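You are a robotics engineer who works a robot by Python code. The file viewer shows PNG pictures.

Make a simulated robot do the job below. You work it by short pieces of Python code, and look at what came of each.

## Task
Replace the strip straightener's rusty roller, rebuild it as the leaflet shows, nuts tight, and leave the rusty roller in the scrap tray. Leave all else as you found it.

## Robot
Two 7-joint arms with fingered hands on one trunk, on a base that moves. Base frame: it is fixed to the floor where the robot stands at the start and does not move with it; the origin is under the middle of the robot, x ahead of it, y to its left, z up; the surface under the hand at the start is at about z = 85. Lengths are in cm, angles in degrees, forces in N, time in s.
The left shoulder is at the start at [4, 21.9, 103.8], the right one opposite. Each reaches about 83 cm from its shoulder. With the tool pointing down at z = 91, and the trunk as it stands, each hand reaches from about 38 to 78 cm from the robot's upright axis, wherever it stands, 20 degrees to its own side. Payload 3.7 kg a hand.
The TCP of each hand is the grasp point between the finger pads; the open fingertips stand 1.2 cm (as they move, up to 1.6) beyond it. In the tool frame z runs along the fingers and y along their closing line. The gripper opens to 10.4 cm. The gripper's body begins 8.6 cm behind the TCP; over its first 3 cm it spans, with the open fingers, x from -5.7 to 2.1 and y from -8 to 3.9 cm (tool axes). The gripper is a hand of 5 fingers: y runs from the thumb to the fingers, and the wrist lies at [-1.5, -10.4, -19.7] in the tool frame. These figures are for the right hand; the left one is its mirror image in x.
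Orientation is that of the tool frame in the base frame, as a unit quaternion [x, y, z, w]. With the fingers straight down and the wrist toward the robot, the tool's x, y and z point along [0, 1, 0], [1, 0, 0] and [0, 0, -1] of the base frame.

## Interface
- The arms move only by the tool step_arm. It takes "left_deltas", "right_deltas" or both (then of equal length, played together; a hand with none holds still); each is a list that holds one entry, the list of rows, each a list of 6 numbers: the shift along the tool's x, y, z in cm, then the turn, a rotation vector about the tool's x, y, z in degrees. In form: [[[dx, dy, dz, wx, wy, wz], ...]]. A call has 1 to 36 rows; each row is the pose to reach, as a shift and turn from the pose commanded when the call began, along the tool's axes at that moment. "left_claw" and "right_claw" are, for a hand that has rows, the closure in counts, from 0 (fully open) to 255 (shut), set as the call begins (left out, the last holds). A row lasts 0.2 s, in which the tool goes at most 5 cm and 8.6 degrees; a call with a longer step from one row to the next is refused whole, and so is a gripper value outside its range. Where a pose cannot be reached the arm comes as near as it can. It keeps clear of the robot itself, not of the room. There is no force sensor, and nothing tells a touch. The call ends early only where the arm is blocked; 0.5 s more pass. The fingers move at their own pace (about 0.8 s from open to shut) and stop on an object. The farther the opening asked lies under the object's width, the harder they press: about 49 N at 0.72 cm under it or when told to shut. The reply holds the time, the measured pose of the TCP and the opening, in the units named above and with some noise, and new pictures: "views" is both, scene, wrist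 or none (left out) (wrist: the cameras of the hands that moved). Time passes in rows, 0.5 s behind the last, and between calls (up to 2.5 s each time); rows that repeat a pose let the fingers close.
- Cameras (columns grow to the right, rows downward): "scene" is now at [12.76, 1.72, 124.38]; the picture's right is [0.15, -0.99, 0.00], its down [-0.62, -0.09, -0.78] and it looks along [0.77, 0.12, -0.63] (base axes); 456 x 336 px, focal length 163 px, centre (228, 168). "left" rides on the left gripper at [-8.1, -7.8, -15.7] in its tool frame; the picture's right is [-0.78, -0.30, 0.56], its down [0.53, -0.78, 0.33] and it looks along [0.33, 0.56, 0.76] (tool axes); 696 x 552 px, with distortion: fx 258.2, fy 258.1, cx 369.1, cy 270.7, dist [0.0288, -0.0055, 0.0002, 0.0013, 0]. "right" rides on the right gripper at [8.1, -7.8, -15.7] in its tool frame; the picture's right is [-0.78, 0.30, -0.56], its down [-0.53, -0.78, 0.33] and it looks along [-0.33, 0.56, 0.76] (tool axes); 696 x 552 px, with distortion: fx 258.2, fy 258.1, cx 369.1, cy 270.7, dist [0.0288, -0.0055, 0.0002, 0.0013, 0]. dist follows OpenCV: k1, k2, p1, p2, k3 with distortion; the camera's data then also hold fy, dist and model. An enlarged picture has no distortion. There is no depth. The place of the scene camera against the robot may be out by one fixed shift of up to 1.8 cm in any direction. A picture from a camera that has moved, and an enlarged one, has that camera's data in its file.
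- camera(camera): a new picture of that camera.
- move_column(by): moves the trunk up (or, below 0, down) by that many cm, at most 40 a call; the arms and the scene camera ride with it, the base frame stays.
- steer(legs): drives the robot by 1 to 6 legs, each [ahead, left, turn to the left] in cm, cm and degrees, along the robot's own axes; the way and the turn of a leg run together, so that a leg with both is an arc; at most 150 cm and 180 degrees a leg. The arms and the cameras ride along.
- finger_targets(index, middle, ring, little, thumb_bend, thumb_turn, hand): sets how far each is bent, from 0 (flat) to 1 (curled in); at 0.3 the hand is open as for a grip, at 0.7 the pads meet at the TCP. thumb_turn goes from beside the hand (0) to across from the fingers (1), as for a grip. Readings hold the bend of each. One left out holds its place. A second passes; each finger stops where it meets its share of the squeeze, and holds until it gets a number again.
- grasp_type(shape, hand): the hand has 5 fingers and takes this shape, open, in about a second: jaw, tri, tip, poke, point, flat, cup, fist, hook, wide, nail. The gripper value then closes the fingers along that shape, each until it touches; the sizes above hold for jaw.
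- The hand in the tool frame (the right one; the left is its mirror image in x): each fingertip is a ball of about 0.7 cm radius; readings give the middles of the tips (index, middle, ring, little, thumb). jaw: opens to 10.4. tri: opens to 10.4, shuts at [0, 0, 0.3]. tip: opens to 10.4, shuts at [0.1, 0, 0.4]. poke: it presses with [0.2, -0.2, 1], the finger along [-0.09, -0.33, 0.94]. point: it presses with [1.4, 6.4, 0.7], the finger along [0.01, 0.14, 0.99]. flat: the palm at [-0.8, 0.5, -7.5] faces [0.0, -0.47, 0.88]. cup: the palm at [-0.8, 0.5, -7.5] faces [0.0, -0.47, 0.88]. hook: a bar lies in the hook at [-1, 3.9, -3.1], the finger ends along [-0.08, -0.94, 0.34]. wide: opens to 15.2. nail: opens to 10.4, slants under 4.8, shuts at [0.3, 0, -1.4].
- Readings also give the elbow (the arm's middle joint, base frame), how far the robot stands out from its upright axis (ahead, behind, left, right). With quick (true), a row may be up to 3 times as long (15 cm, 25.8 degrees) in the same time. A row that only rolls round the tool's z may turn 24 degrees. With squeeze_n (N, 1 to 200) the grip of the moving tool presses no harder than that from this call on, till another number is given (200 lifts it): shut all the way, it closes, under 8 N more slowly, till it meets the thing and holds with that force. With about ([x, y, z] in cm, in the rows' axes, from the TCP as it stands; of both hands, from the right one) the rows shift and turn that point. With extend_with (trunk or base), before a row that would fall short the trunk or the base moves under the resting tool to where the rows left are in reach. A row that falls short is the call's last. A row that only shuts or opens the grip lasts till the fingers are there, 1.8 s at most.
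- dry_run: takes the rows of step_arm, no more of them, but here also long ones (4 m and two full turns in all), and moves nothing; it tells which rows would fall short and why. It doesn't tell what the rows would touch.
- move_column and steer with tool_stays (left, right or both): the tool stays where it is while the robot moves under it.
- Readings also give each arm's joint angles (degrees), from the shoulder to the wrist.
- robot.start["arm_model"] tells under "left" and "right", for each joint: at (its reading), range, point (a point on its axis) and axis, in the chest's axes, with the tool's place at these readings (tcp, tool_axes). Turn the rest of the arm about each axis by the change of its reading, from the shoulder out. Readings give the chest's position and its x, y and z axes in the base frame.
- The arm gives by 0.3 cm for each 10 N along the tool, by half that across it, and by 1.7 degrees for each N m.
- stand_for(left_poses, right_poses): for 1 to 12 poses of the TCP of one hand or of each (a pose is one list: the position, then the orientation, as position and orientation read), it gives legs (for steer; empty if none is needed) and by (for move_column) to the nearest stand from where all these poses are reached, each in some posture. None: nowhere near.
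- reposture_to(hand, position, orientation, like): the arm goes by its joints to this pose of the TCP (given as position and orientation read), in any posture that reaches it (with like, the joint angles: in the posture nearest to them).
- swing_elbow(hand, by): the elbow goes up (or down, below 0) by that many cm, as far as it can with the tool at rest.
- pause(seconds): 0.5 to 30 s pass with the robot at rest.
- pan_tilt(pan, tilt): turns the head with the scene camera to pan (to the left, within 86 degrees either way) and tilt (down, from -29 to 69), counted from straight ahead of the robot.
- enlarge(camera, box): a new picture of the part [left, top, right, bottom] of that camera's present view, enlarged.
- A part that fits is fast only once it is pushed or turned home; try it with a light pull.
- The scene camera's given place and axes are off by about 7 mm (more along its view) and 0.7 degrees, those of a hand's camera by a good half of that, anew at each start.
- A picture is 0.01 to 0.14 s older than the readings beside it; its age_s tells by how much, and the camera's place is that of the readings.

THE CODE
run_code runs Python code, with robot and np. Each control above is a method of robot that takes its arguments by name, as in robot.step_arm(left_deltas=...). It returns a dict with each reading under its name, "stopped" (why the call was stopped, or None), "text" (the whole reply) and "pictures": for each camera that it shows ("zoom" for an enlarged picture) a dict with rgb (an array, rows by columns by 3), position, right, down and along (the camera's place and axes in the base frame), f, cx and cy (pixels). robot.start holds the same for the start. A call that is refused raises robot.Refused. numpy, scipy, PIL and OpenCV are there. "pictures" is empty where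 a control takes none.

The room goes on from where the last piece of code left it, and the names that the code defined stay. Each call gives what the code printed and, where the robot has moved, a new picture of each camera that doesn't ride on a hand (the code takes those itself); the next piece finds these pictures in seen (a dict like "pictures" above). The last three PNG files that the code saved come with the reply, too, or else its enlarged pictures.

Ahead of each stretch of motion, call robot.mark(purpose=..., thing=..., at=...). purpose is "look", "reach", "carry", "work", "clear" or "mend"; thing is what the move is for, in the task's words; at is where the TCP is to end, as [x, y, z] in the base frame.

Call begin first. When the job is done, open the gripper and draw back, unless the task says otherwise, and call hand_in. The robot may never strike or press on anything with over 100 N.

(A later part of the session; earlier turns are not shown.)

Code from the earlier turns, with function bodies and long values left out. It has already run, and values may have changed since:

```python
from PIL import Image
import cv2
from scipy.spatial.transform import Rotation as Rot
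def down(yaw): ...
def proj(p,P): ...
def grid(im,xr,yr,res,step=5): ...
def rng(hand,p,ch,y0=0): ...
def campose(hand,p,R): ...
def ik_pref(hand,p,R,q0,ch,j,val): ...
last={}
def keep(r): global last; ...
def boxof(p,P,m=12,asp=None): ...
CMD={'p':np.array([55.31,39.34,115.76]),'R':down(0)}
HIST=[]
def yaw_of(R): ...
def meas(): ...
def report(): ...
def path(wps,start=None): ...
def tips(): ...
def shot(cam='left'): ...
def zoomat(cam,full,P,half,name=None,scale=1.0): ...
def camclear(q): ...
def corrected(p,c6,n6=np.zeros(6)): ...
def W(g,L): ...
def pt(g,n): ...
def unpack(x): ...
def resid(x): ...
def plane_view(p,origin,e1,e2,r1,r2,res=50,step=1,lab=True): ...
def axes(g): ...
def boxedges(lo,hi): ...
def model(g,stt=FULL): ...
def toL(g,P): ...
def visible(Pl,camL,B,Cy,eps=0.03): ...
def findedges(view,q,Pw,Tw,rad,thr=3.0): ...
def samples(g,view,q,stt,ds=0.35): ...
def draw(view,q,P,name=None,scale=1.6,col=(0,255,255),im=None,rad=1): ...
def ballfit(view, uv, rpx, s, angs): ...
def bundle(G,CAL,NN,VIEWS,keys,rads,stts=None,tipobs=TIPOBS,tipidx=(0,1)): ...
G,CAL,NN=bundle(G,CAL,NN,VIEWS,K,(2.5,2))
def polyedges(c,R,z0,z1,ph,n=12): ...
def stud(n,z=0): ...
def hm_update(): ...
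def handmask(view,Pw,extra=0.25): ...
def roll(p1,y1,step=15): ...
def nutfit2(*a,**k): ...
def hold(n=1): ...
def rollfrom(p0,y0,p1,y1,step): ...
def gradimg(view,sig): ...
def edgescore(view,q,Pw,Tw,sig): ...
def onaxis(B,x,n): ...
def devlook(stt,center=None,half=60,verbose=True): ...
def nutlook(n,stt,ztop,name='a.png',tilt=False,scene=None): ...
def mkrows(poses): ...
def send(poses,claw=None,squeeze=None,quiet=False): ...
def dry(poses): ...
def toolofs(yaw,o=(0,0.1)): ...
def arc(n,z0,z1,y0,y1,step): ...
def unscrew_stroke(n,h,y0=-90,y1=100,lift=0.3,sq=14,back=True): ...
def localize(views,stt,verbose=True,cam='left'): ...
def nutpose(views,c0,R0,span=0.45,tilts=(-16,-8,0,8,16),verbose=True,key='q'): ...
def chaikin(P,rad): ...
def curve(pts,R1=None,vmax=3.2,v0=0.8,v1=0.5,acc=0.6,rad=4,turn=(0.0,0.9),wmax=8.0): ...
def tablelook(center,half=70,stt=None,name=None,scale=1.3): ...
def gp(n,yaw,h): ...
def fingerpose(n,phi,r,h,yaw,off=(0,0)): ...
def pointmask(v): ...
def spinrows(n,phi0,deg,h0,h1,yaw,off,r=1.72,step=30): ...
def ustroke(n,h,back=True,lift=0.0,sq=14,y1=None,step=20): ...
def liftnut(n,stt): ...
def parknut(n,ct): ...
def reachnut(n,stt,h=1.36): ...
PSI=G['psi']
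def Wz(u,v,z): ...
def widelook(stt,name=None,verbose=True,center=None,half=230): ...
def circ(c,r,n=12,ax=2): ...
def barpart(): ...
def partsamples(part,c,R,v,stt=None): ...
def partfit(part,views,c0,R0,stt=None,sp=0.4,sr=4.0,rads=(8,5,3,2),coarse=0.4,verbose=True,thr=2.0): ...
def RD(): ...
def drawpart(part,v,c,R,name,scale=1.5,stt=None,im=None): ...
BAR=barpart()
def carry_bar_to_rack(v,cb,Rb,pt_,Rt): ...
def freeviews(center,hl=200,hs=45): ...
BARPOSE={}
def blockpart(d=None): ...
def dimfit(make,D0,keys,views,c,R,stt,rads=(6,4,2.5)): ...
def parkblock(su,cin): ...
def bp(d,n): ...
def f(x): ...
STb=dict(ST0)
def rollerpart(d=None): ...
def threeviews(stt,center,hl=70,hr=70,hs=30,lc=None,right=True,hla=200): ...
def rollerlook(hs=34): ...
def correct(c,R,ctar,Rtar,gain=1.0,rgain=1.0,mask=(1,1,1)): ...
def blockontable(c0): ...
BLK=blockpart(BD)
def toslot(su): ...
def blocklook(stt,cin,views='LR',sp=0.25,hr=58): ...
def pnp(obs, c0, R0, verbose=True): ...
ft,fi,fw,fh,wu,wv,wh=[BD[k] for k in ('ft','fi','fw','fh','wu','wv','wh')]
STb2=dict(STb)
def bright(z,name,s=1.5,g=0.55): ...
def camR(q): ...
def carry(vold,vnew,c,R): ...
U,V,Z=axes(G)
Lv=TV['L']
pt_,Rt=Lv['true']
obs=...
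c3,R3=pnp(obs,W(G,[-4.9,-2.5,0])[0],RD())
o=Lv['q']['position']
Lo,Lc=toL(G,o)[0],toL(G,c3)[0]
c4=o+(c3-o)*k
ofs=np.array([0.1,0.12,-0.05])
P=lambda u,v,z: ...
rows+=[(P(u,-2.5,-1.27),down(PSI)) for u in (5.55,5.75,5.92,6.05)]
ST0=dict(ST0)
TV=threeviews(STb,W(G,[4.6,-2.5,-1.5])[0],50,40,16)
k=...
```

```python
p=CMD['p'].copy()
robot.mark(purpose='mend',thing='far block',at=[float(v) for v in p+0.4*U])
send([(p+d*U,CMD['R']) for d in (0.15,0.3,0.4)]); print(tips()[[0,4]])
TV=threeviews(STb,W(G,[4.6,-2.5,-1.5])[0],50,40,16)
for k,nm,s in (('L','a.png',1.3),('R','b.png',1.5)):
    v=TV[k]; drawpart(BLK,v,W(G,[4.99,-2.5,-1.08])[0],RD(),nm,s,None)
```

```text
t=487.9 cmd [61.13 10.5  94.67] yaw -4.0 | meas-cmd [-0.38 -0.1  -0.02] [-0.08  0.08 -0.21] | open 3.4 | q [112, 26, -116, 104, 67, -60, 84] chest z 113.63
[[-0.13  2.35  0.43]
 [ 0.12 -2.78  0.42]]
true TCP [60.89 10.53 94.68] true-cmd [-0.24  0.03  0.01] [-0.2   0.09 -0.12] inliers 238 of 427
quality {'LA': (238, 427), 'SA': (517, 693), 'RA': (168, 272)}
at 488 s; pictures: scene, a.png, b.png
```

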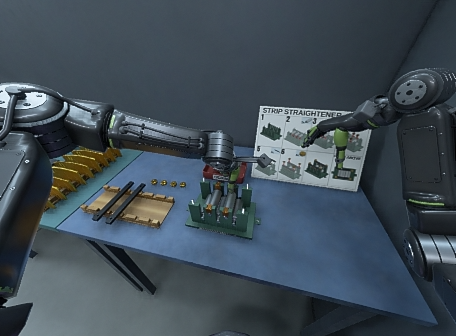

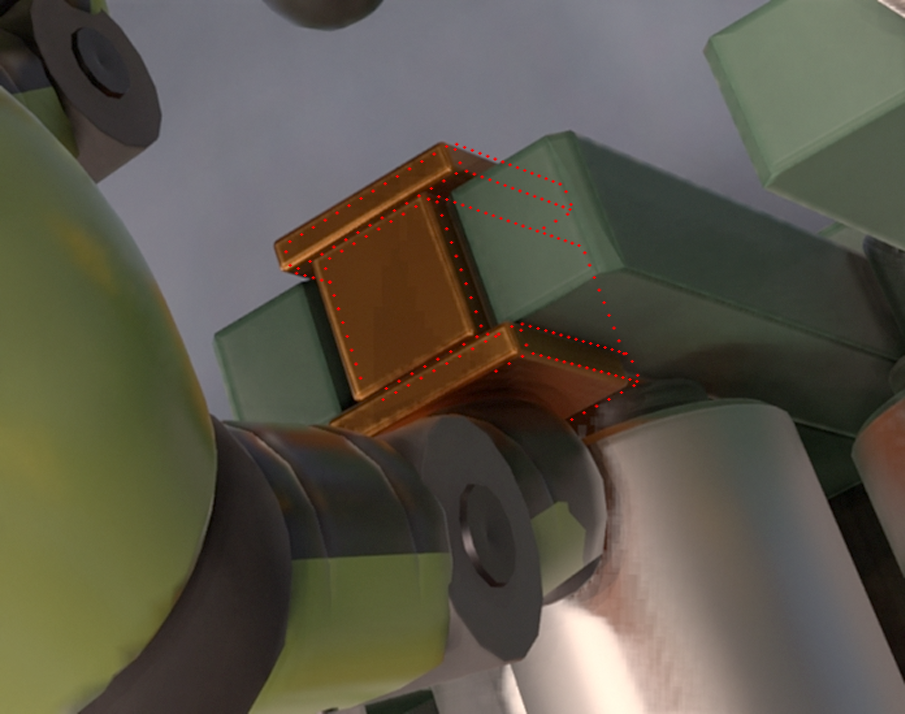

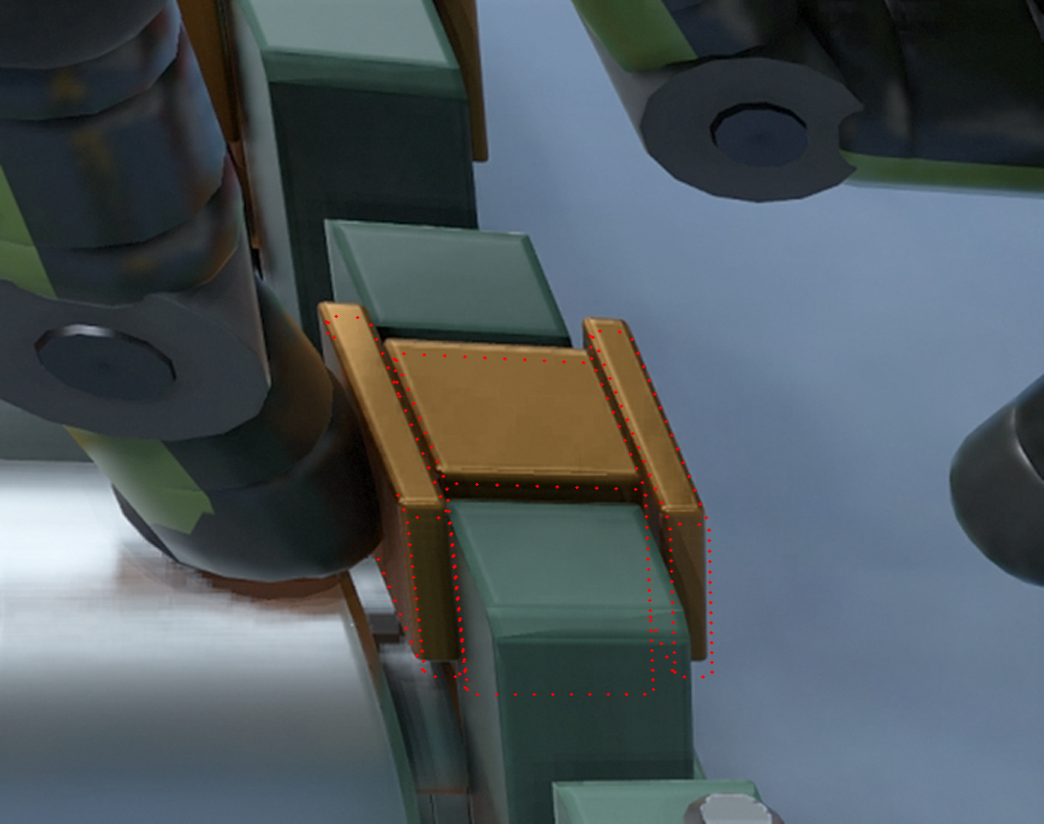

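```python
p=CMD['p'].copy()
robot.mark(purpose='clear',thing='far block',at=[float(v) for v in p-1.1*U+[0,0,2.8]])
send([(p+d*U+[0,0,z],CMD['R']) for d,z in ((-0.15,-0.12),(-0.5,-0.12),(-1.0,0.0),(-1.2,0.6),(-1.25,1.6),(-1.25,2.8))]); print(tips()[[0,4]])
TV=threeviews(STb,W(G,[4.9,0,-1.5])[0],70,50,16)
ims=[None,None]
for sv in (1,-1):
    c,R=partfit(BLK,[TV['R'],TV['L']],W(G,[4.9,2.5*sv,-1.0])[0],RD(),STb,sp=0.3,sr=2,rads=(6,4,3,2),coarse=0.2)
    ims[0]=drawpart(BLK,TV['R'],c,R,'a.png',1.5,STb,im=ims[0]); ims[1]=drawpart(BLK,TV['L'],c,R,'b.png',1.5,STb,im=ims[1])
```

```text
t=489.6 cmd [59.89 10.58 97.47] yaw -4.0 | meas-cmd [-0.23 -0.02  0.06] [-0.08 -0.08 -0.21] | open 3.29 | q [116, 27, -115, 107, 71, -62, 83] chest z 113.41
[[-0.13  2.35  0.43]
 [-0.01 -2.31  0.29]]
true TCP [59.68 10.62 97.59] true-cmd [-0.21  0.04  0.12] [-0.25 -0.02 -0.18] inliers 304 of 513
quality {'LA': (304, 513), 'SA': (540, 744), 'RA': (200, 347)}
part: device coords [ 4.863  2.338 -0.917] rot vs device [-0.79  0.18 -0.36] inliers [(129, 160)]
part: device coords [ 4.911 -2.558 -1.071] rot vs device [-1.22 -0.09  0.58] inliers [(126, 181), (79, 147)]
at 490 s; pictures: scene, a.png, b.png
```

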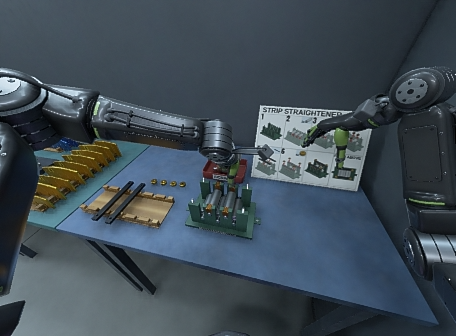

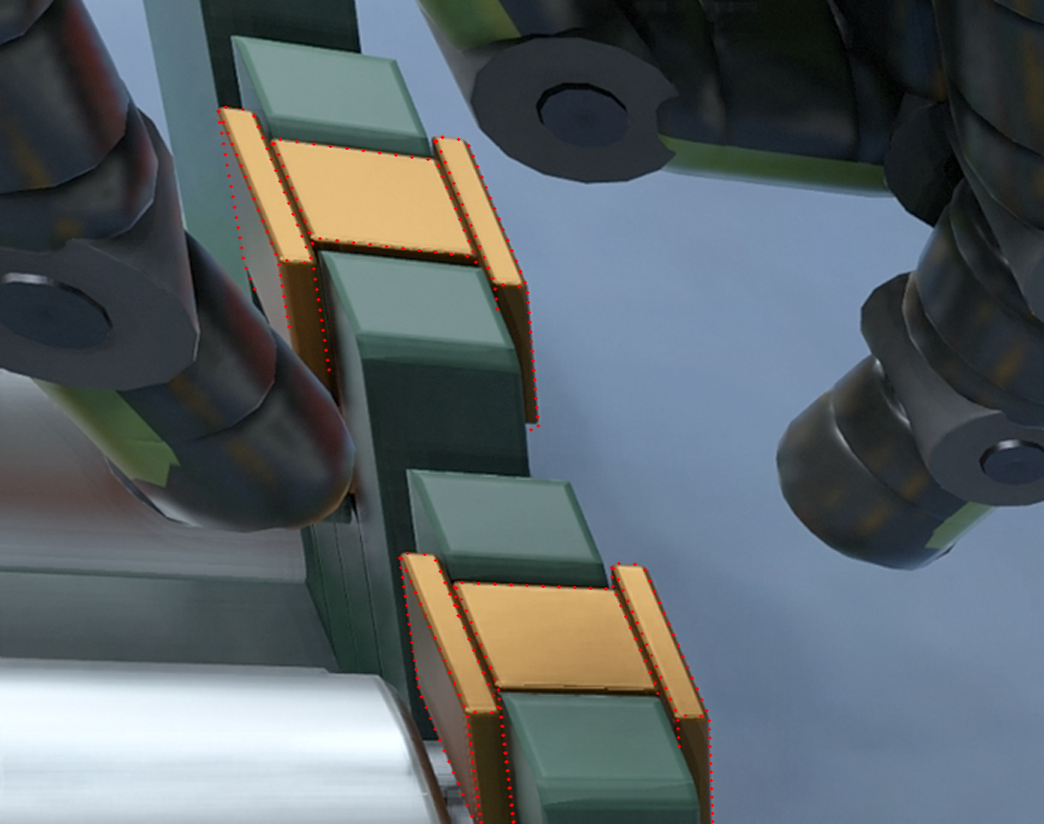

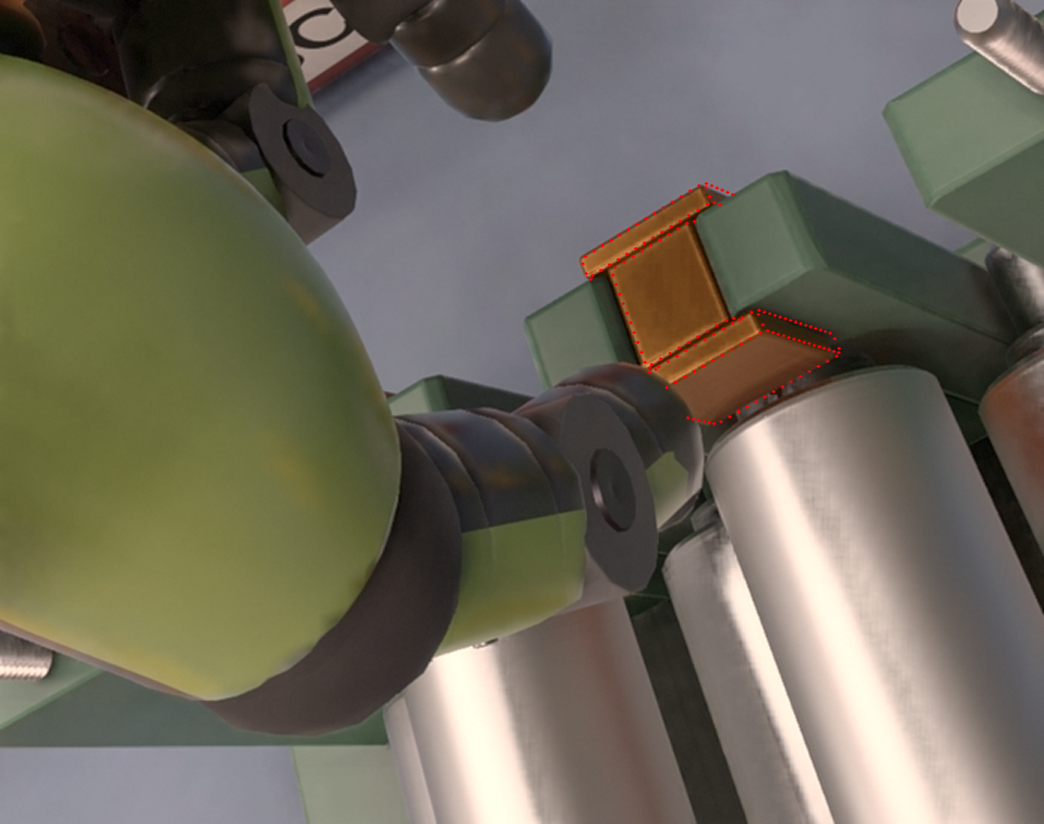

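```python
for i,h in enumerate(HIST):
    if 340<h[4]['time_s']<410: print(i,h[0].round(2),round(yaw_of(h[1]),1),h[4]['left_opening'],h[4]['time_s'],np.round(h[4]['left_joint angles']).astype(int).tolist())
Sf=shot('scene'); SA=zoomat('scene',Sf,[W(G,[0,0,-3])[0]],50); S=zoomat('scene',Sf,[(BARPOSE[1][0]+BARPOSE[-1][0])/2],42); localize([SA],ST0,cam='scene',verbose=False); S['q']=corrected(S,CAL['scene'],SA['n6']); S['hand']=meas()
im=None
for k in (1,-1): im=drawpart(BAR,S,*BARPOSE[k],'a.png',2.2,None,im=im)
print(BAR['B'],BAR['Cy'])
```

```text
129 [60.18 20.51 97.87] 103.0 1.63 341.3 [113, 12, -120, 73, 103, -108, 154]
130 [ 60.18  20.51 100.67] 103.0 1.79 343.2 [115, 12, -119, 72, 104, -110, 152]
131 [66.46 44.61 86.6 ] 0.0 1.75 348.1 [103, 60, -124, 83, 80, -35, 31]
132 [66.46 44.61 90.  ] 0.0 4.34 350.1 [107, 62, -121, 84, 82, -40, 29]
133 [59.68 12.93 95.98] -4.0 3.52 354.4 [116, 30, -117, 109, 68, -61, 83]
134 [59.88 13.15 95.93] -4.0 3.52 354.9 [116, 31, -117, 109, 68, -61, 83]
135 [59.88 13.15 95.93] -4.0 1.24 356.6 [116, 31, -117, 109, 68, -61, 83]
136 [59.88 13.15 99.13] -4.0 1.18 358.4 [118, 31, -115, 108, 73, -63, 79]
137 [53.31 52.41 89.11] 86.0 1.17 363.6 [110, 67, -124, 100, 62, -91, 121]
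138 [53.31 52.41 88.65] 86.0 1.17 364.3 [109, 67, -124, 100, 62, -91, 121]
139 [53.31 52.41 92.61] 86.0 3.33 366.3 [113, 67, -121, 101, 64, -96, 118]
140 [50.01 13.74 96.02] -4.0 3.48 371.2 [113, 38, -110, 131, 62, -74, 95]
141 [49.96 13.74 95.94] -4.0 1.18 372.9 [113, 38, -110, 131, 62, -74, 95]
142 [49.96 13.74 99.14] -4.0 1.15 374.7 [116, 39, -106, 130, 68, -75, 91]
143 [53.18 47.27 89.36] 86.0 1.07 379.4 [109, 62, -123, 105, 65, -96, 129]
144 [53.18 47.27 88.89] 86.0 1.06 380.1 [109, 62, -123, 105, 65, -95, 129]
145 [53.18 47.27 92.86] 86.0 3.1 382.4 [114, 62, -122, 105, 68, -99, 126]
146 [59.61 10.56 97.3 ] -4.0 3.27 388.5 [111, 29, -108, 108, 68, -68, 81]
147 [59.61 10.56 94.97] -4.0 3.27 390.1 [108, 29, -109, 108, 64, -67, 83]
148 [59.61 10.56 94.97] -4.0 1.6 391.8 [108, 29, -109, 108, 64, -67, 83]
149 [59.61 10.56 99.17] -4.0 1.59 393.8 [112, 29, -107, 107, 70, -69, 79]
150 [67.   27.7  88.23] -4.0 1.59 397.2 [98, 47, -112, 93, 64, -48, 56]
151 [67.   27.7  87.82] -4.0 1.59 398.1 [97, 47, -112, 93, 63, -48, 56]
152 [67.   27.7  91.52] -4.0 3.54 400.1 [102, 48, -111, 94, 68, -51, 53]
153 [49.83 11.22 95.  ] -4.0 3.54 403.6 [111, 33, -110, 129, 61, -75, 99]
154 [49.79 11.22 94.92] -4.0 1.26 405.7 [111, 33, -110, 129, 60, -75, 99]
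155 [49.79 11.22 99.12] -4.0 1.16 408.1 [115, 34, -105, 128, 68, -77, 94]
[([np.float64(-0.8831578997114188), np.float64(-8.984754691857392), np.float64(-0.47346766601200296)], [np.float64(0.8831578997114188), np.float64(8.984754691857392), np.float64(0.47346766601200296)])] []
at 490 s; pictures: a.png
```

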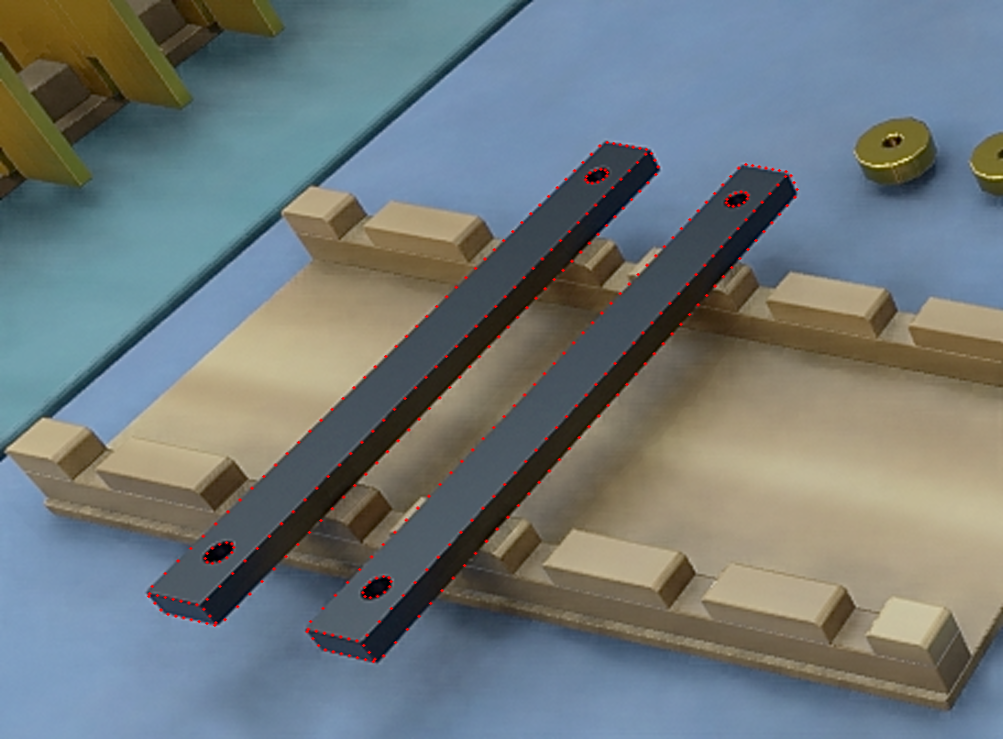

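```python
pb=np.array([53.33,52.45,90.6])
robot.mark(purpose='reach',thing='far bar',at=[53.33,52.45,88.65])
keep(robot.grasp_type(shape='tri',hand='left'))
rows=curve([CMD['p']+[0,0,5],np.array([56,30,102.]),pb+[0,0,8],pb],down(86),rad=[3,6,5],vmax=3.2,v0=0.7,v1=0.4,acc=0.55,turn=(0.12,0.85)); print(dry(rows),len(rows))
send(rows+rows[-1:],claw=172); print(tips()[[0,1,4]])
A,S=freeviews(BARPOSE[1][0],190,42)
cB,RB_=partfit(BAR,[A,S],*BARPOSE[1],None,sp=0.3,sr=1.5,rads=(6,4,3,2),coarse=0.24)
p,Rm=meas(); print('bar in tool',Rm.inv().apply(cB-p), (Rm.inv()*RB_).as_matrix().round(3))
drawpart(BAR,A,cB,RB_,'a.png',1.4); drawpart(BAR,S,cB,RB_,'b.png',2)
```

```text
every row is in reach 21
t=495.7 cmd [53.33 52.45 90.6 ] yaw 86.0 | meas-cmd [-0.05 -0.21 -0.08] [-0.22  0.24 -0.01] | open 3.32 | q [112, 67, -124, 100, 64, -93, 120] chest z 113.49
[[-0.93  2.34  0.41]
 [ 0.91  2.35  0.41]
 [-0.03 -2.56  0.36]]
part: device coords [-4.317 38.445 -7.347] rot vs device [ 0.32  0.37 90.1 ] inliers [(76, 82), (155, 160)]
bar in tool [ 0.106 -0.268  1.877] [[ 0.002  1.    -0.004]
 [ 1.    -0.002 -0.004]
 [-0.004 -0.004 -1.   ]]
at 496 s; pictures: scene, a.png, b.png
```

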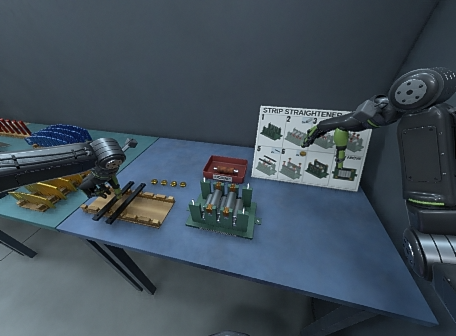

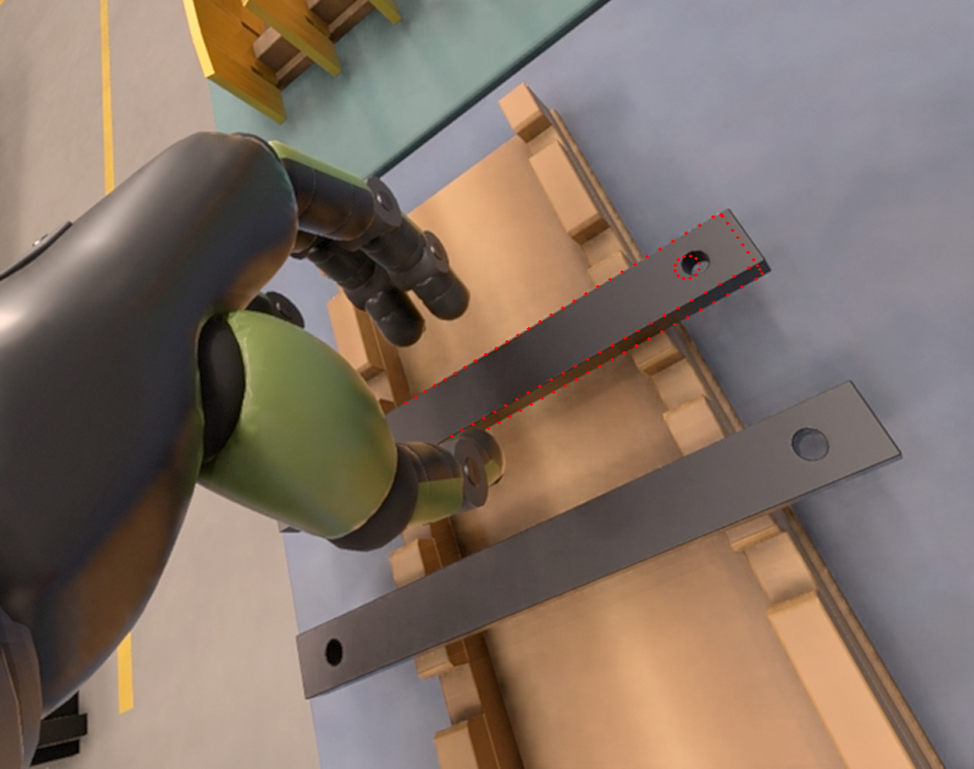

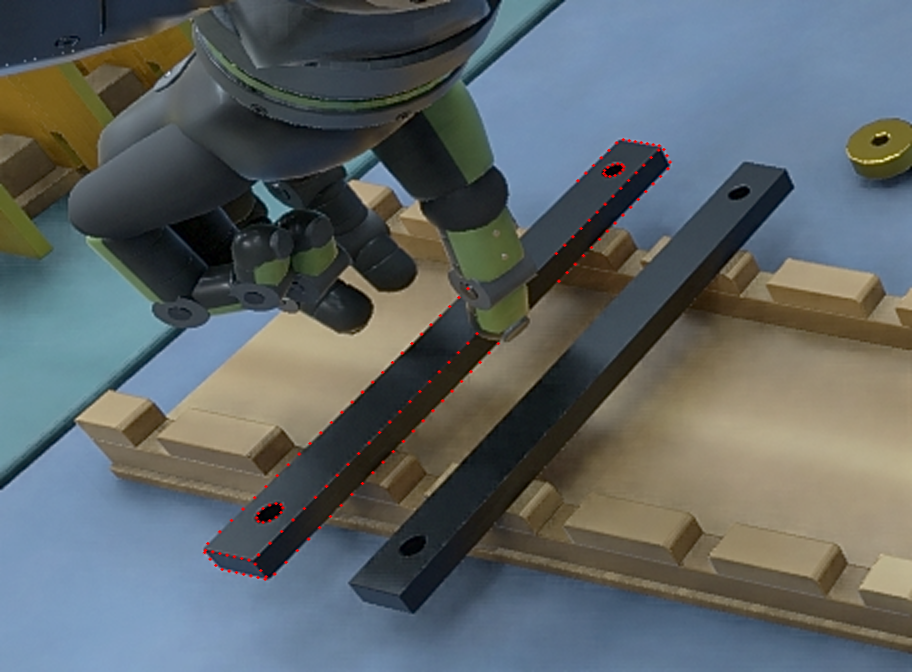

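```python
im=None; res={}
for k in (-1,1):
    c,R=partfit(BAR,[A],*BARPOSE[k],None,sp=0.35,sr=1.5,rads=(8,6,4,3,2),coarse=0.32); res[k]=(c,R)
    print('bar in tool',Rm.inv().apply(c-p), 'world',c.round(2)); im=drawpart(BAR,A,c,R,'a.png',1.5,im=im)
```

```text
part: device coords [-4.091 33.347 -7.405] rot vs device [ 3.56 -3.22 89.35] inliers [(127, 159)]
bar in tool [-0.122 -5.366  1.955] world [53.02 46.87 88.59]
part: device coords [-4.054 38.515 -7.485] rot vs device [-0.41 -0.47 89.51] inliers [(92, 101)]
bar in tool [-0.158 -0.197  2.013] world [53.42 52.02 88.51]
at 496 s; pictures: a.png
```

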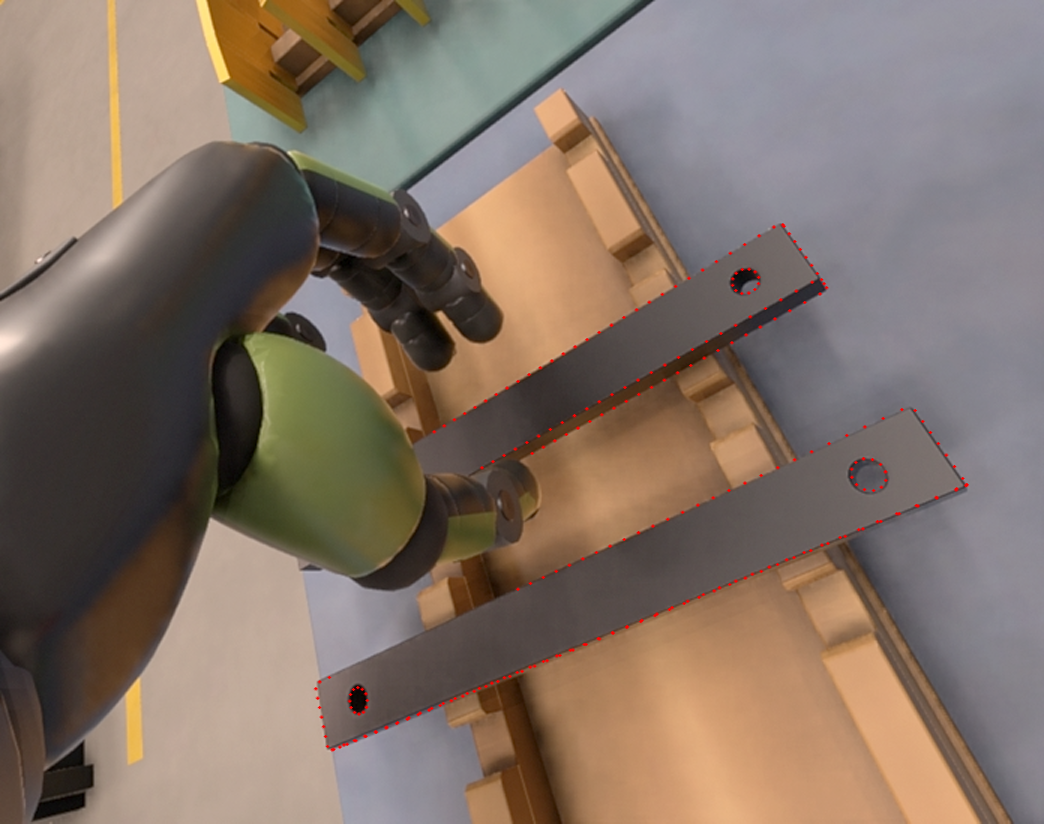

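```python
d=CMD['R'].apply([-0.15,-0.08,0]); pg=np.r_[CMD['p'][:2]+d[:2],88.72]
robot.mark(purpose='reach',thing='far bar',at=[float(v) for v in pg])
send([(pg+[0,0,1.1],CMD['R']),(pg+[0,0,0.4],CMD['R']),(pg,CMD['R'])],quiet=True)
send(hold(1),claw=255,squeeze=16); print(tips()[[0,1,4]])
assert 0.8<last['left_opening']<1.8
def bartostuds(su):
    above=W(G,[su*G['a'],0,1.9+0.35])[0]+[0.25,0.12,-0.05]; p0=CMD['p']
    robot.mark(purpose='carry',thing=('far' if su>0 else 'near')+' bar',at=[float(v) for v in above-[0,0,2.3]])
    rows=curve([p0+[0,0,9],np.array([0.5*(p0[0]+above[0])+1,32,102.]),above+[0,0.5,3.8],above],down(PSI),rad=[5,6,2.5],vmax=3,v0=0.5,v1=0.35,acc=0.5,turn=(0.15,0.8)); t=dry(rows); assert t.startswith('every')
    send(rows+rows[-1:]); print(tips()[[0,1,4]].tolist())
bartostuds(1)
def barlook(su,stt,c0=None,R0=None,names=('a.png','b.png','c.png'),coarse=0.32,hl=45):
    Lf=shot(); A=zoomat('left',Lf,[Wz(su*2,0,93)],200); B=zoomat('left',Lf,[W(G,[su*G['a'],-7.5,1])[0]],hl); A['stt']=B['stt']=stt; hand=localize([A,B],stt)
    Sf=shot('scene'); SA=zoomat('scene',Sf,[Wz(su*2,0,93)],45); S1=zoomat('scene',Sf,[W(G,[su*G['a'],7.5,1])[0]],12); S2=zoomat('scene',Sf,[W(G,[su*G['a'],-7.5,1])[0]],12)
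    for v in (SA,S1,S2): v['cmd']=hand
    localize([SA,S1,S2],stt,False,'scene'); out=dict(LA=A,L=B,SA=SA,S1=S1,S2=S2)
    Rf=shot('right'); RA=zoomat('right',Rf,[Wz(2,0,93)],130); RB=zoomat('right',Rf,[W(G,[su*G['a'],-7.5,1])[0]],36); RA['cmd']=RB['cmd']=hand
    try: localize([RA,RB],stt,False,'right'); out.update(R=RB,RA=RA)
    except Exception as e: print('right camera covered')
    print('quality',{k:v['qual'] for k,v in out.items() if k.endswith('A')})
    for v in out.values(): v['hand']=v['true']=hand
    if c0 is None: c0=hand[0]+hand[1].apply([0,-0.25,0.35]); R0=RD()
    vs=[out[k] for k in ('LA','L','SA','S1','S2')]+([out['RA'],out['R']] if su>0 and 'R' in out else [])
    c,R=partfit(BAR,vs,c0,R0,stt,sp=0.3,sr=2.5,rads=(9,6,4,3,2),coarse=coarse)
    for sv in (1,-1): print('hole',sv,'bottom, off the stud:',(toL(G,c+R.apply([0,sv*7.5,-G['t']/2]))[0]-[su*G['a'],sv*7.5,0]).round(3))
    print('in tool',hand[1].inv().apply(c-hand[0]))
    ims=[]
    for k,s in (('L',1.0),('R',1.0),('S1',1.527),('S2',1.527)):
        if k in out: v=out[k]; ims.append(drawpart(BAR,v,c,R,None,s,stt,im=draw(v,v['q'],samples(G,v,v['q'],stt)[2],None,s)))
    ims=[cv2.resize(i,(696,530)) for i in ims]
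    while len(ims)<4: ims.append(np.zeros_like(ims[0]))
    Image.fromarray(np.vstack([np.hstack(ims[:2]),np.hstack(ims[2:4])])).save(names[0])
    v=out['LA']; drawpart(BAR,v,c,R,names[1],1.3,stt); v=out['SA']; drawpart(BAR,v,c,R,names[2],2,stt)
    return out,c,R
BV,cB,RB_=barlook(1,ST0)
```

```text
t=498.3 cmd [53.47 52.36 88.72] yaw 86.0 | meas-cmd [-0.12 -0.12 -0.12] [-0.22  0.24  0.1 ] | open 1.08 | q [109, 66, -125, 100, 63, -91, 121] chest z 113.49
[[-1.02  1.19  0.41]
 [ 0.95  1.37  0.41]
 [ 0.02 -1.57  0.3 ]]
t=503.9 cmd [59.91 13.1  98.19] yaw -4.0 | meas-cmd [-0.13 -0.24 -0.  ] [-0.24  0.09 -0.21] | open 1.04 | q [111, 33, -108, 108, 68, -67, 78] chest z 113.72
[[-1.02, 1.19, 0.41], [0.95, 1.37, 0.41], [-0.09, -1.5, 0.23]]
true TCP [59.75 12.88 98.3 ] true-cmd [-0.16 -0.22  0.11] [-0.35  0.19 -0.09] inliers 301 of 494
quality {'LA': (301, 494), 'SA': (520, 710), 'RA': (177, 263)}
part: device coords [ 4.833 -0.087  2.02 ] rot vs device [-0.42 -1.49 -0.84] inliers [(36, 84), (42, 49), (156, 162), (53, 67), (57, 78), (44, 109), (4, 35)]
hole 1 bottom, off the stud: [ 0.056 -0.091  1.493]
hole -1 bottom, off the stud: [-0.165 -0.089  1.6  ]
in tool [ 0.004 -0.165  0.287]
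at 504 s; pictures: scene, a.png, b.png, c.png
```

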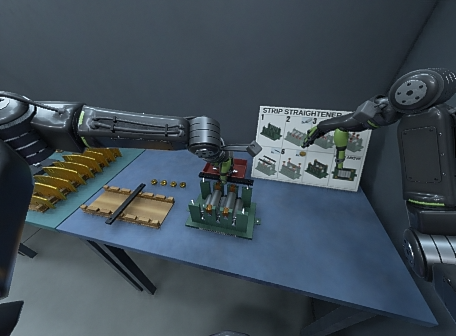

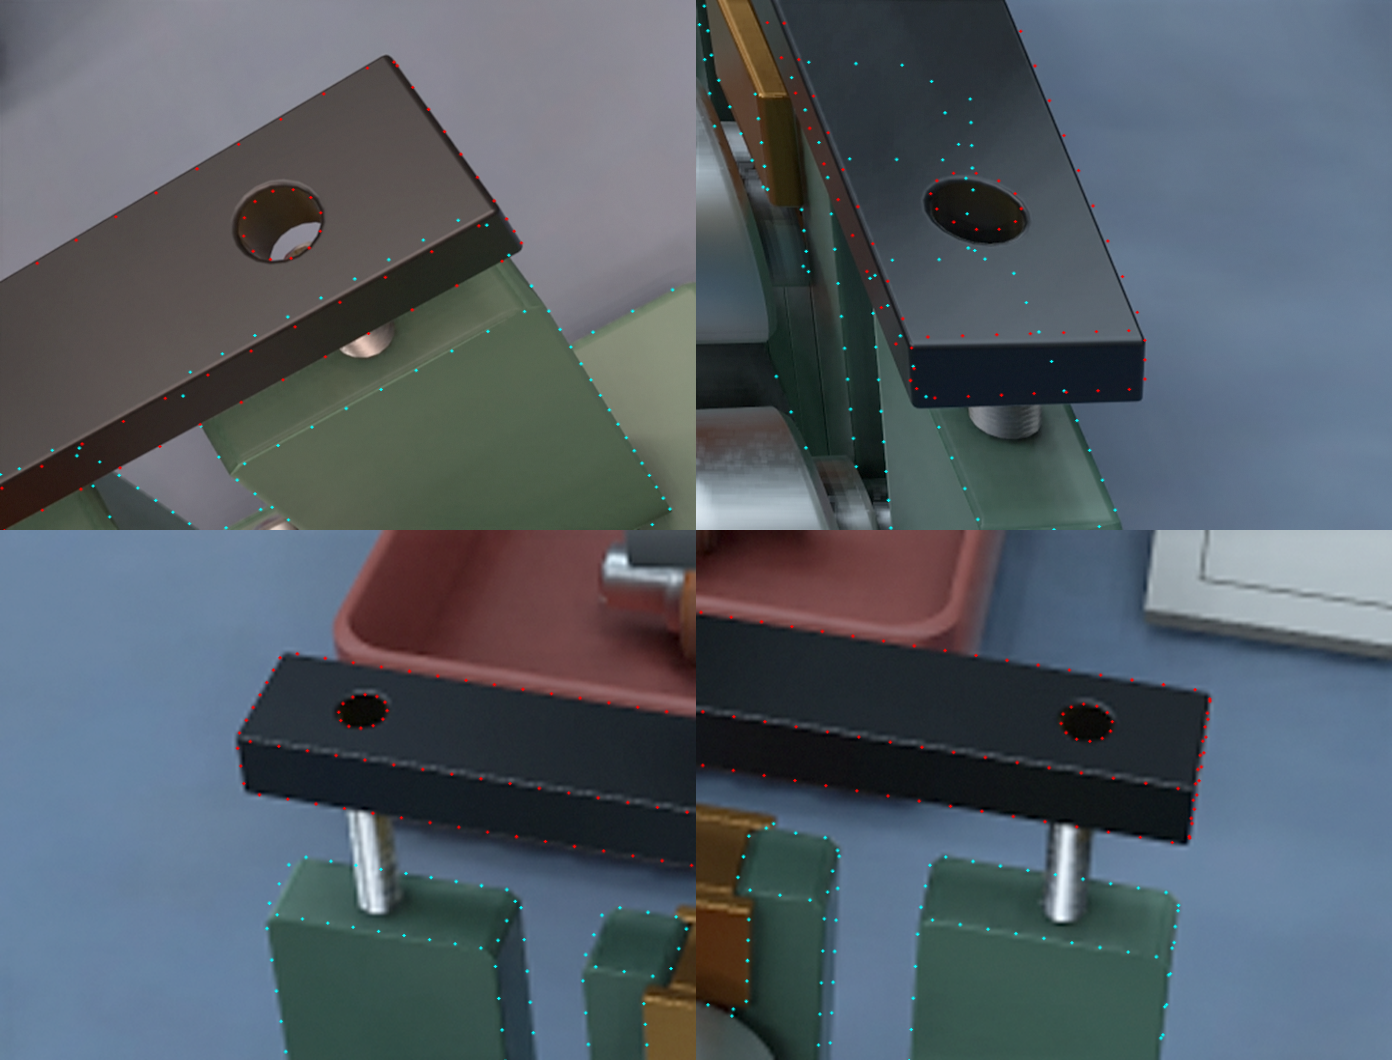

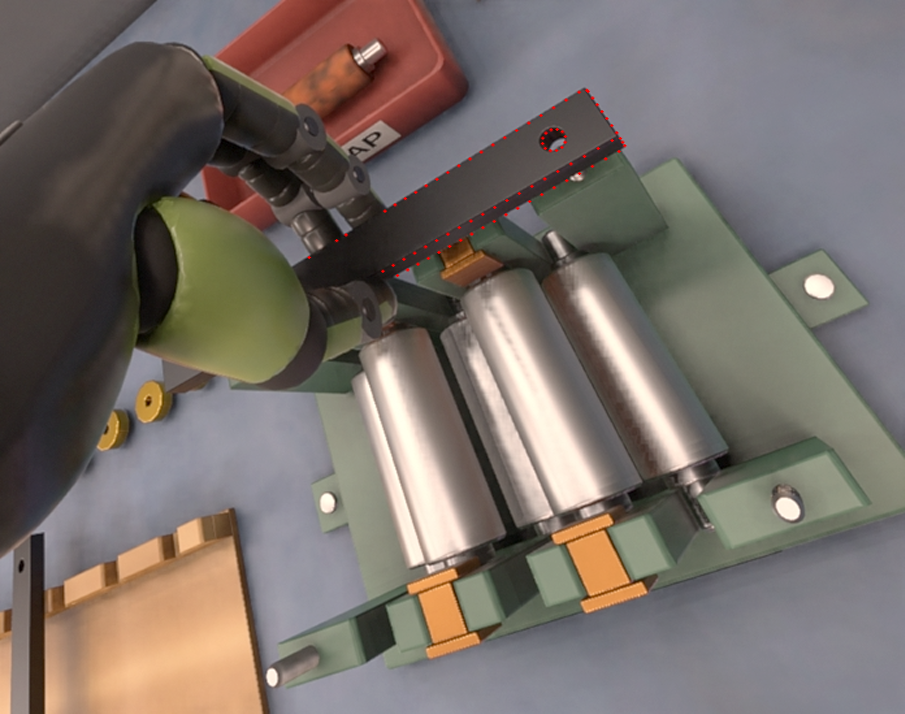

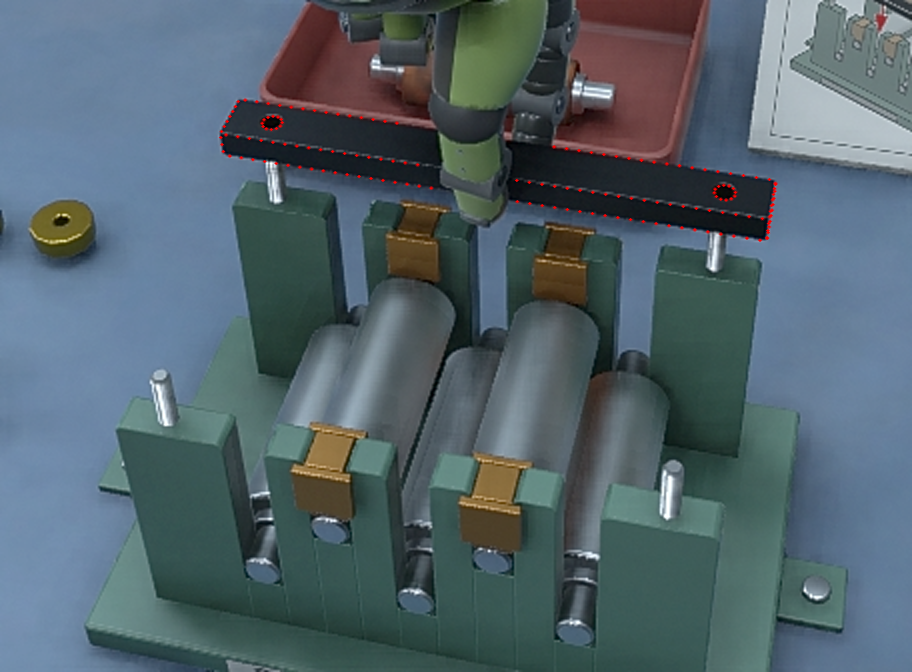

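```python
HANDP=BV['L']['true'][0]
p1,Rn=correct(cB,RB_,W(G,[G['a'],0,1.0+0.12+G['t']/2])[0],RD(),mask=(1,0.5,1))
robot.mark(purpose='carry',thing='far bar',at=[float(v) for v in p1-[0,0,2.05]])
send([(p1+[0,0,0.2],Rn),(p1,Rn),(p1,Rn)]); print(tips()[[0,1,4]].tolist())
BV,cB,RB_=barlook(1,ST0,W(G,[G['a'],0,1.6])[0],RD(),coarse=0.2)
```

```text
t=504.5 cmd [59.99 13.18 97.76] yaw -3.2 | meas-cmd [-0.21 -0.27 -0.  ] [-0.28  0.09 -0.08] | open 1.04 | q [111, 33, -108, 108, 68, -68, 78] chest z 113.72
[[-1.02, 1.19, 0.41], [0.95, 1.37, 0.41], [-0.09, -1.5, 0.23]]
true TCP [59.76 12.94 98.13] true-cmd [-0.23 -0.24  0.37] [-0.45  0.18  0.13] inliers 292 of 489
quality {'LA': (292, 489), 'SA': (540, 705), 'RA': (188, 270)}
part: device coords [4.988 0.126 1.582] rot vs device [-0.08  0.34  0.05] inliers [(14, 81), (11, 24), (158, 161), (56, 66), (70, 78), (67, 105), (23, 40)]
hole 1 bottom, off the stud: [0.078 0.126 1.097]
hole -1 bottom, off the stud: [0.093 0.126 1.119]
in tool [ 0.159 -0.003  0.56 ]
at 505 s; pictures: scene, a.png, b.png, c.png
```

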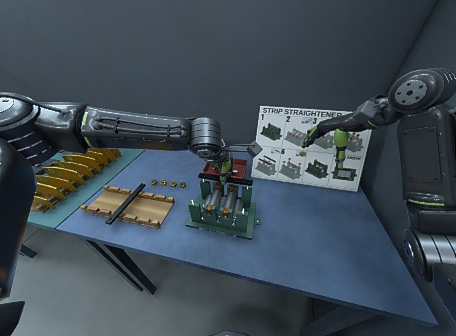

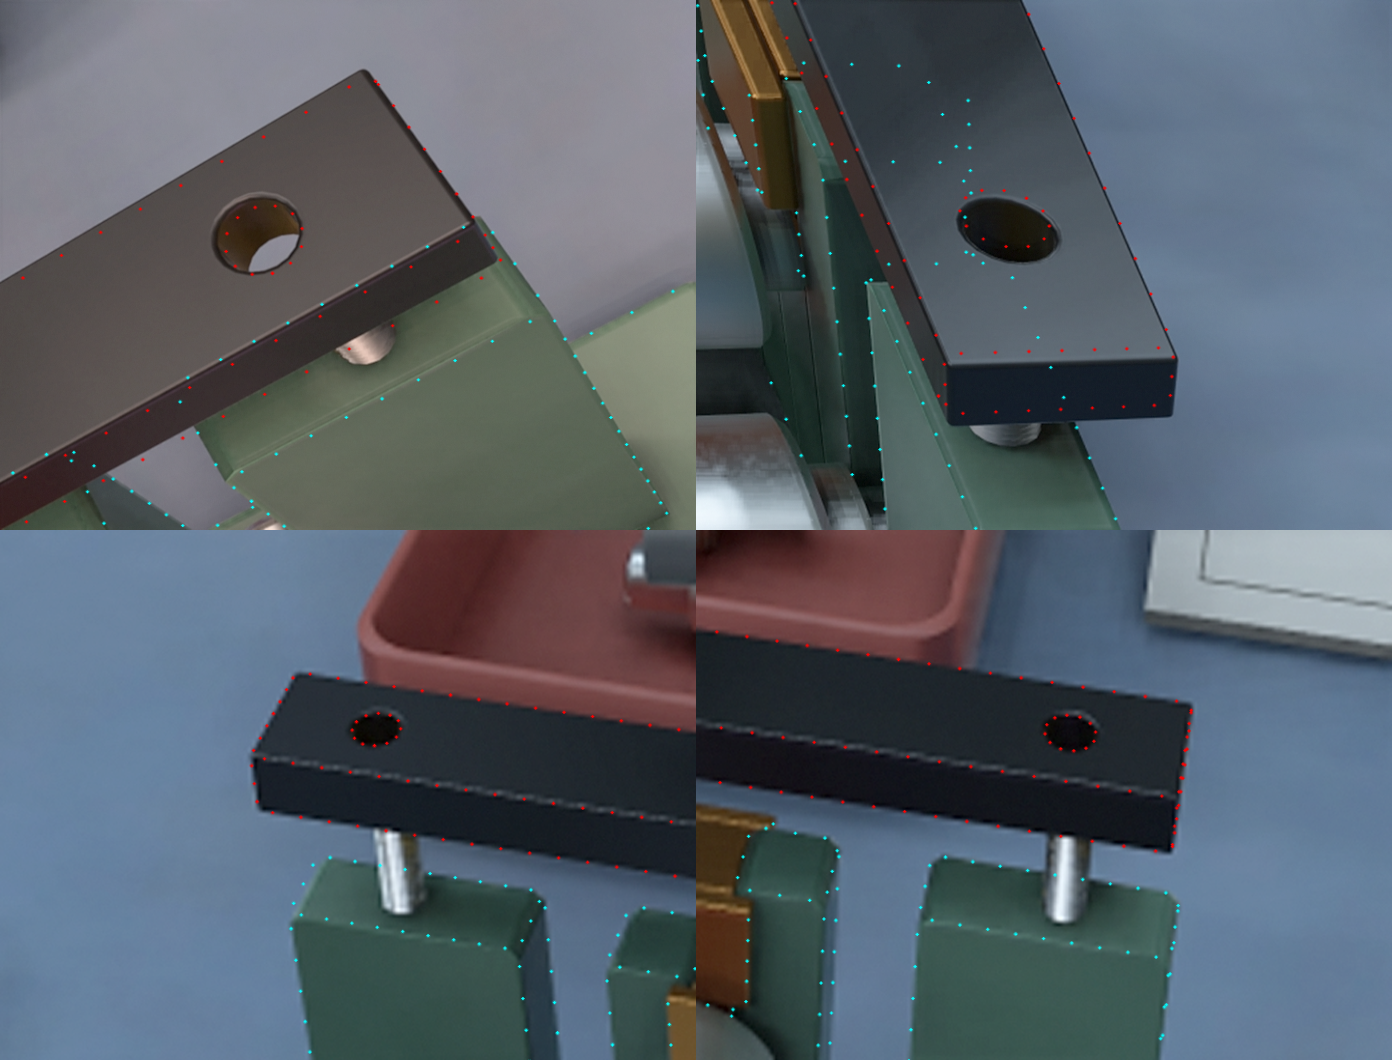

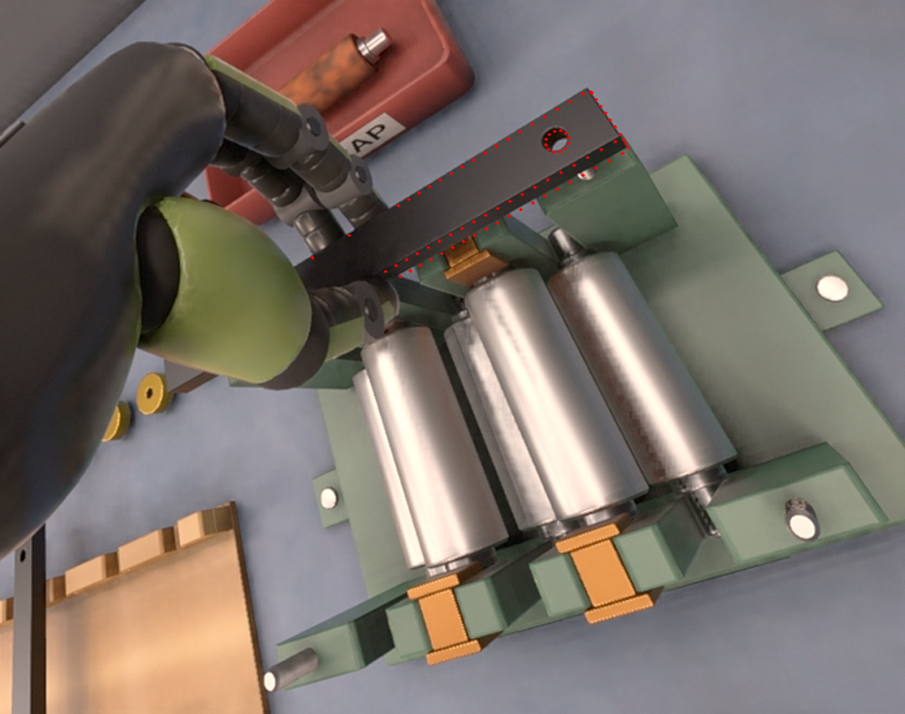

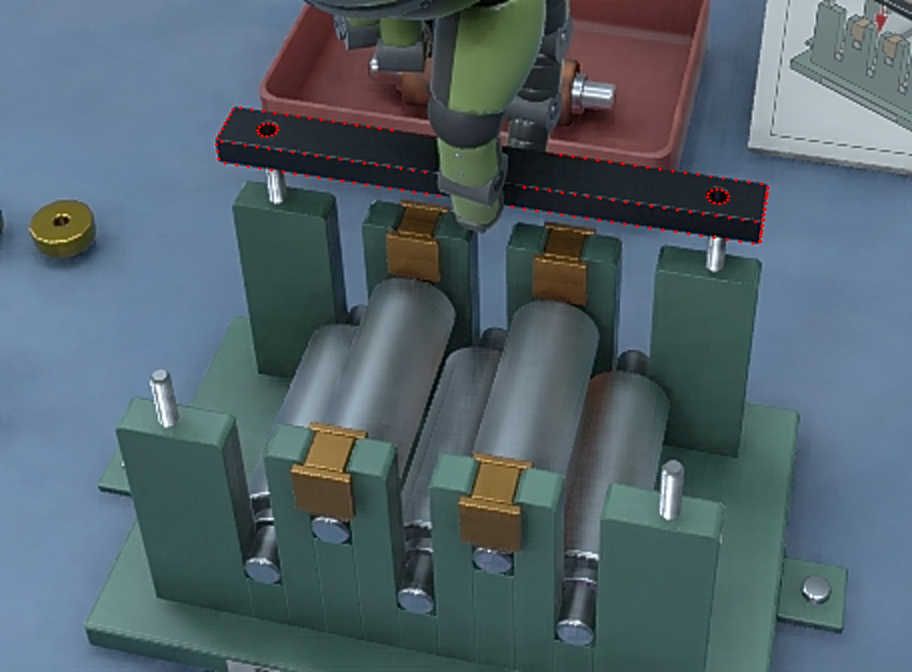

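```python
BV,cB,RB_=barlook(1,ST0,cB,RB_,coarse=0.2)
vs=[BV[k] for k in ('LA','L','SA','S1','S2','RA','R')]
for roll in (-4,-2,0,2,4):
    c,R=partfit(BAR,vs,cB,RB_*Rot.from_euler('y',roll,degrees=True),ST0,sp=0.3,sr=4,rads=(12,8,6,4,3,2),coarse=0)
```

```text
true TCP [59.76 12.94 98.12] true-cmd [-0.23 -0.24  0.36] [-0.44  0.16  0.11] inliers 288 of 491
quality {'LA': (288, 491), 'SA': (536, 703), 'RA': (191, 271)}
part: device coords [4.988 0.126 1.582] rot vs device [-0.08  0.34  0.05] inliers [(15, 82), (13, 34), (158, 161), (55, 66), (69, 78), (67, 103), (23, 41)]
hole 1 bottom, off the stud: [0.078 0.126 1.097]
hole -1 bottom, off the stud: [0.093 0.126 1.119]
in tool [0.159 0.    0.551]
part: device coords [4.987 0.126 1.583] rot vs device [-0.09  0.5   0.05] inliers [(15, 82), (14, 34), (158, 161), (55, 66), (69, 78), (66, 100), (22, 41)]
part: device coords [4.987 0.126 1.583] rot vs device [-0.09  0.52  0.04] inliers [(15, 82), (14, 34), (158, 161), (55, 66), (69, 78), (66, 100), (22, 41)]
part: device coords [4.987 0.126 1.583] rot vs device [-0.09  0.53  0.04] inliers [(15, 82), (14, 34), (158, 161), (55, 66), (69, 78), (67, 100), (22, 41)]
part: device coords [4.987 0.126 1.583] rot vs device [-0.09  0.53  0.04] inliers [(15, 82), (14, 34), (158, 161), (55, 66), (69, 78), (68, 100), (22, 41)]
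part: device coords [4.986 0.126 1.583] rot vs device [-0.09  0.55  0.04] inliers [(15, 82), (14, 34), (158, 161), (55, 66), (69, 78), (68, 100), (22, 41)]
at 505 s; pictures: a.png, b.png, c.png
```

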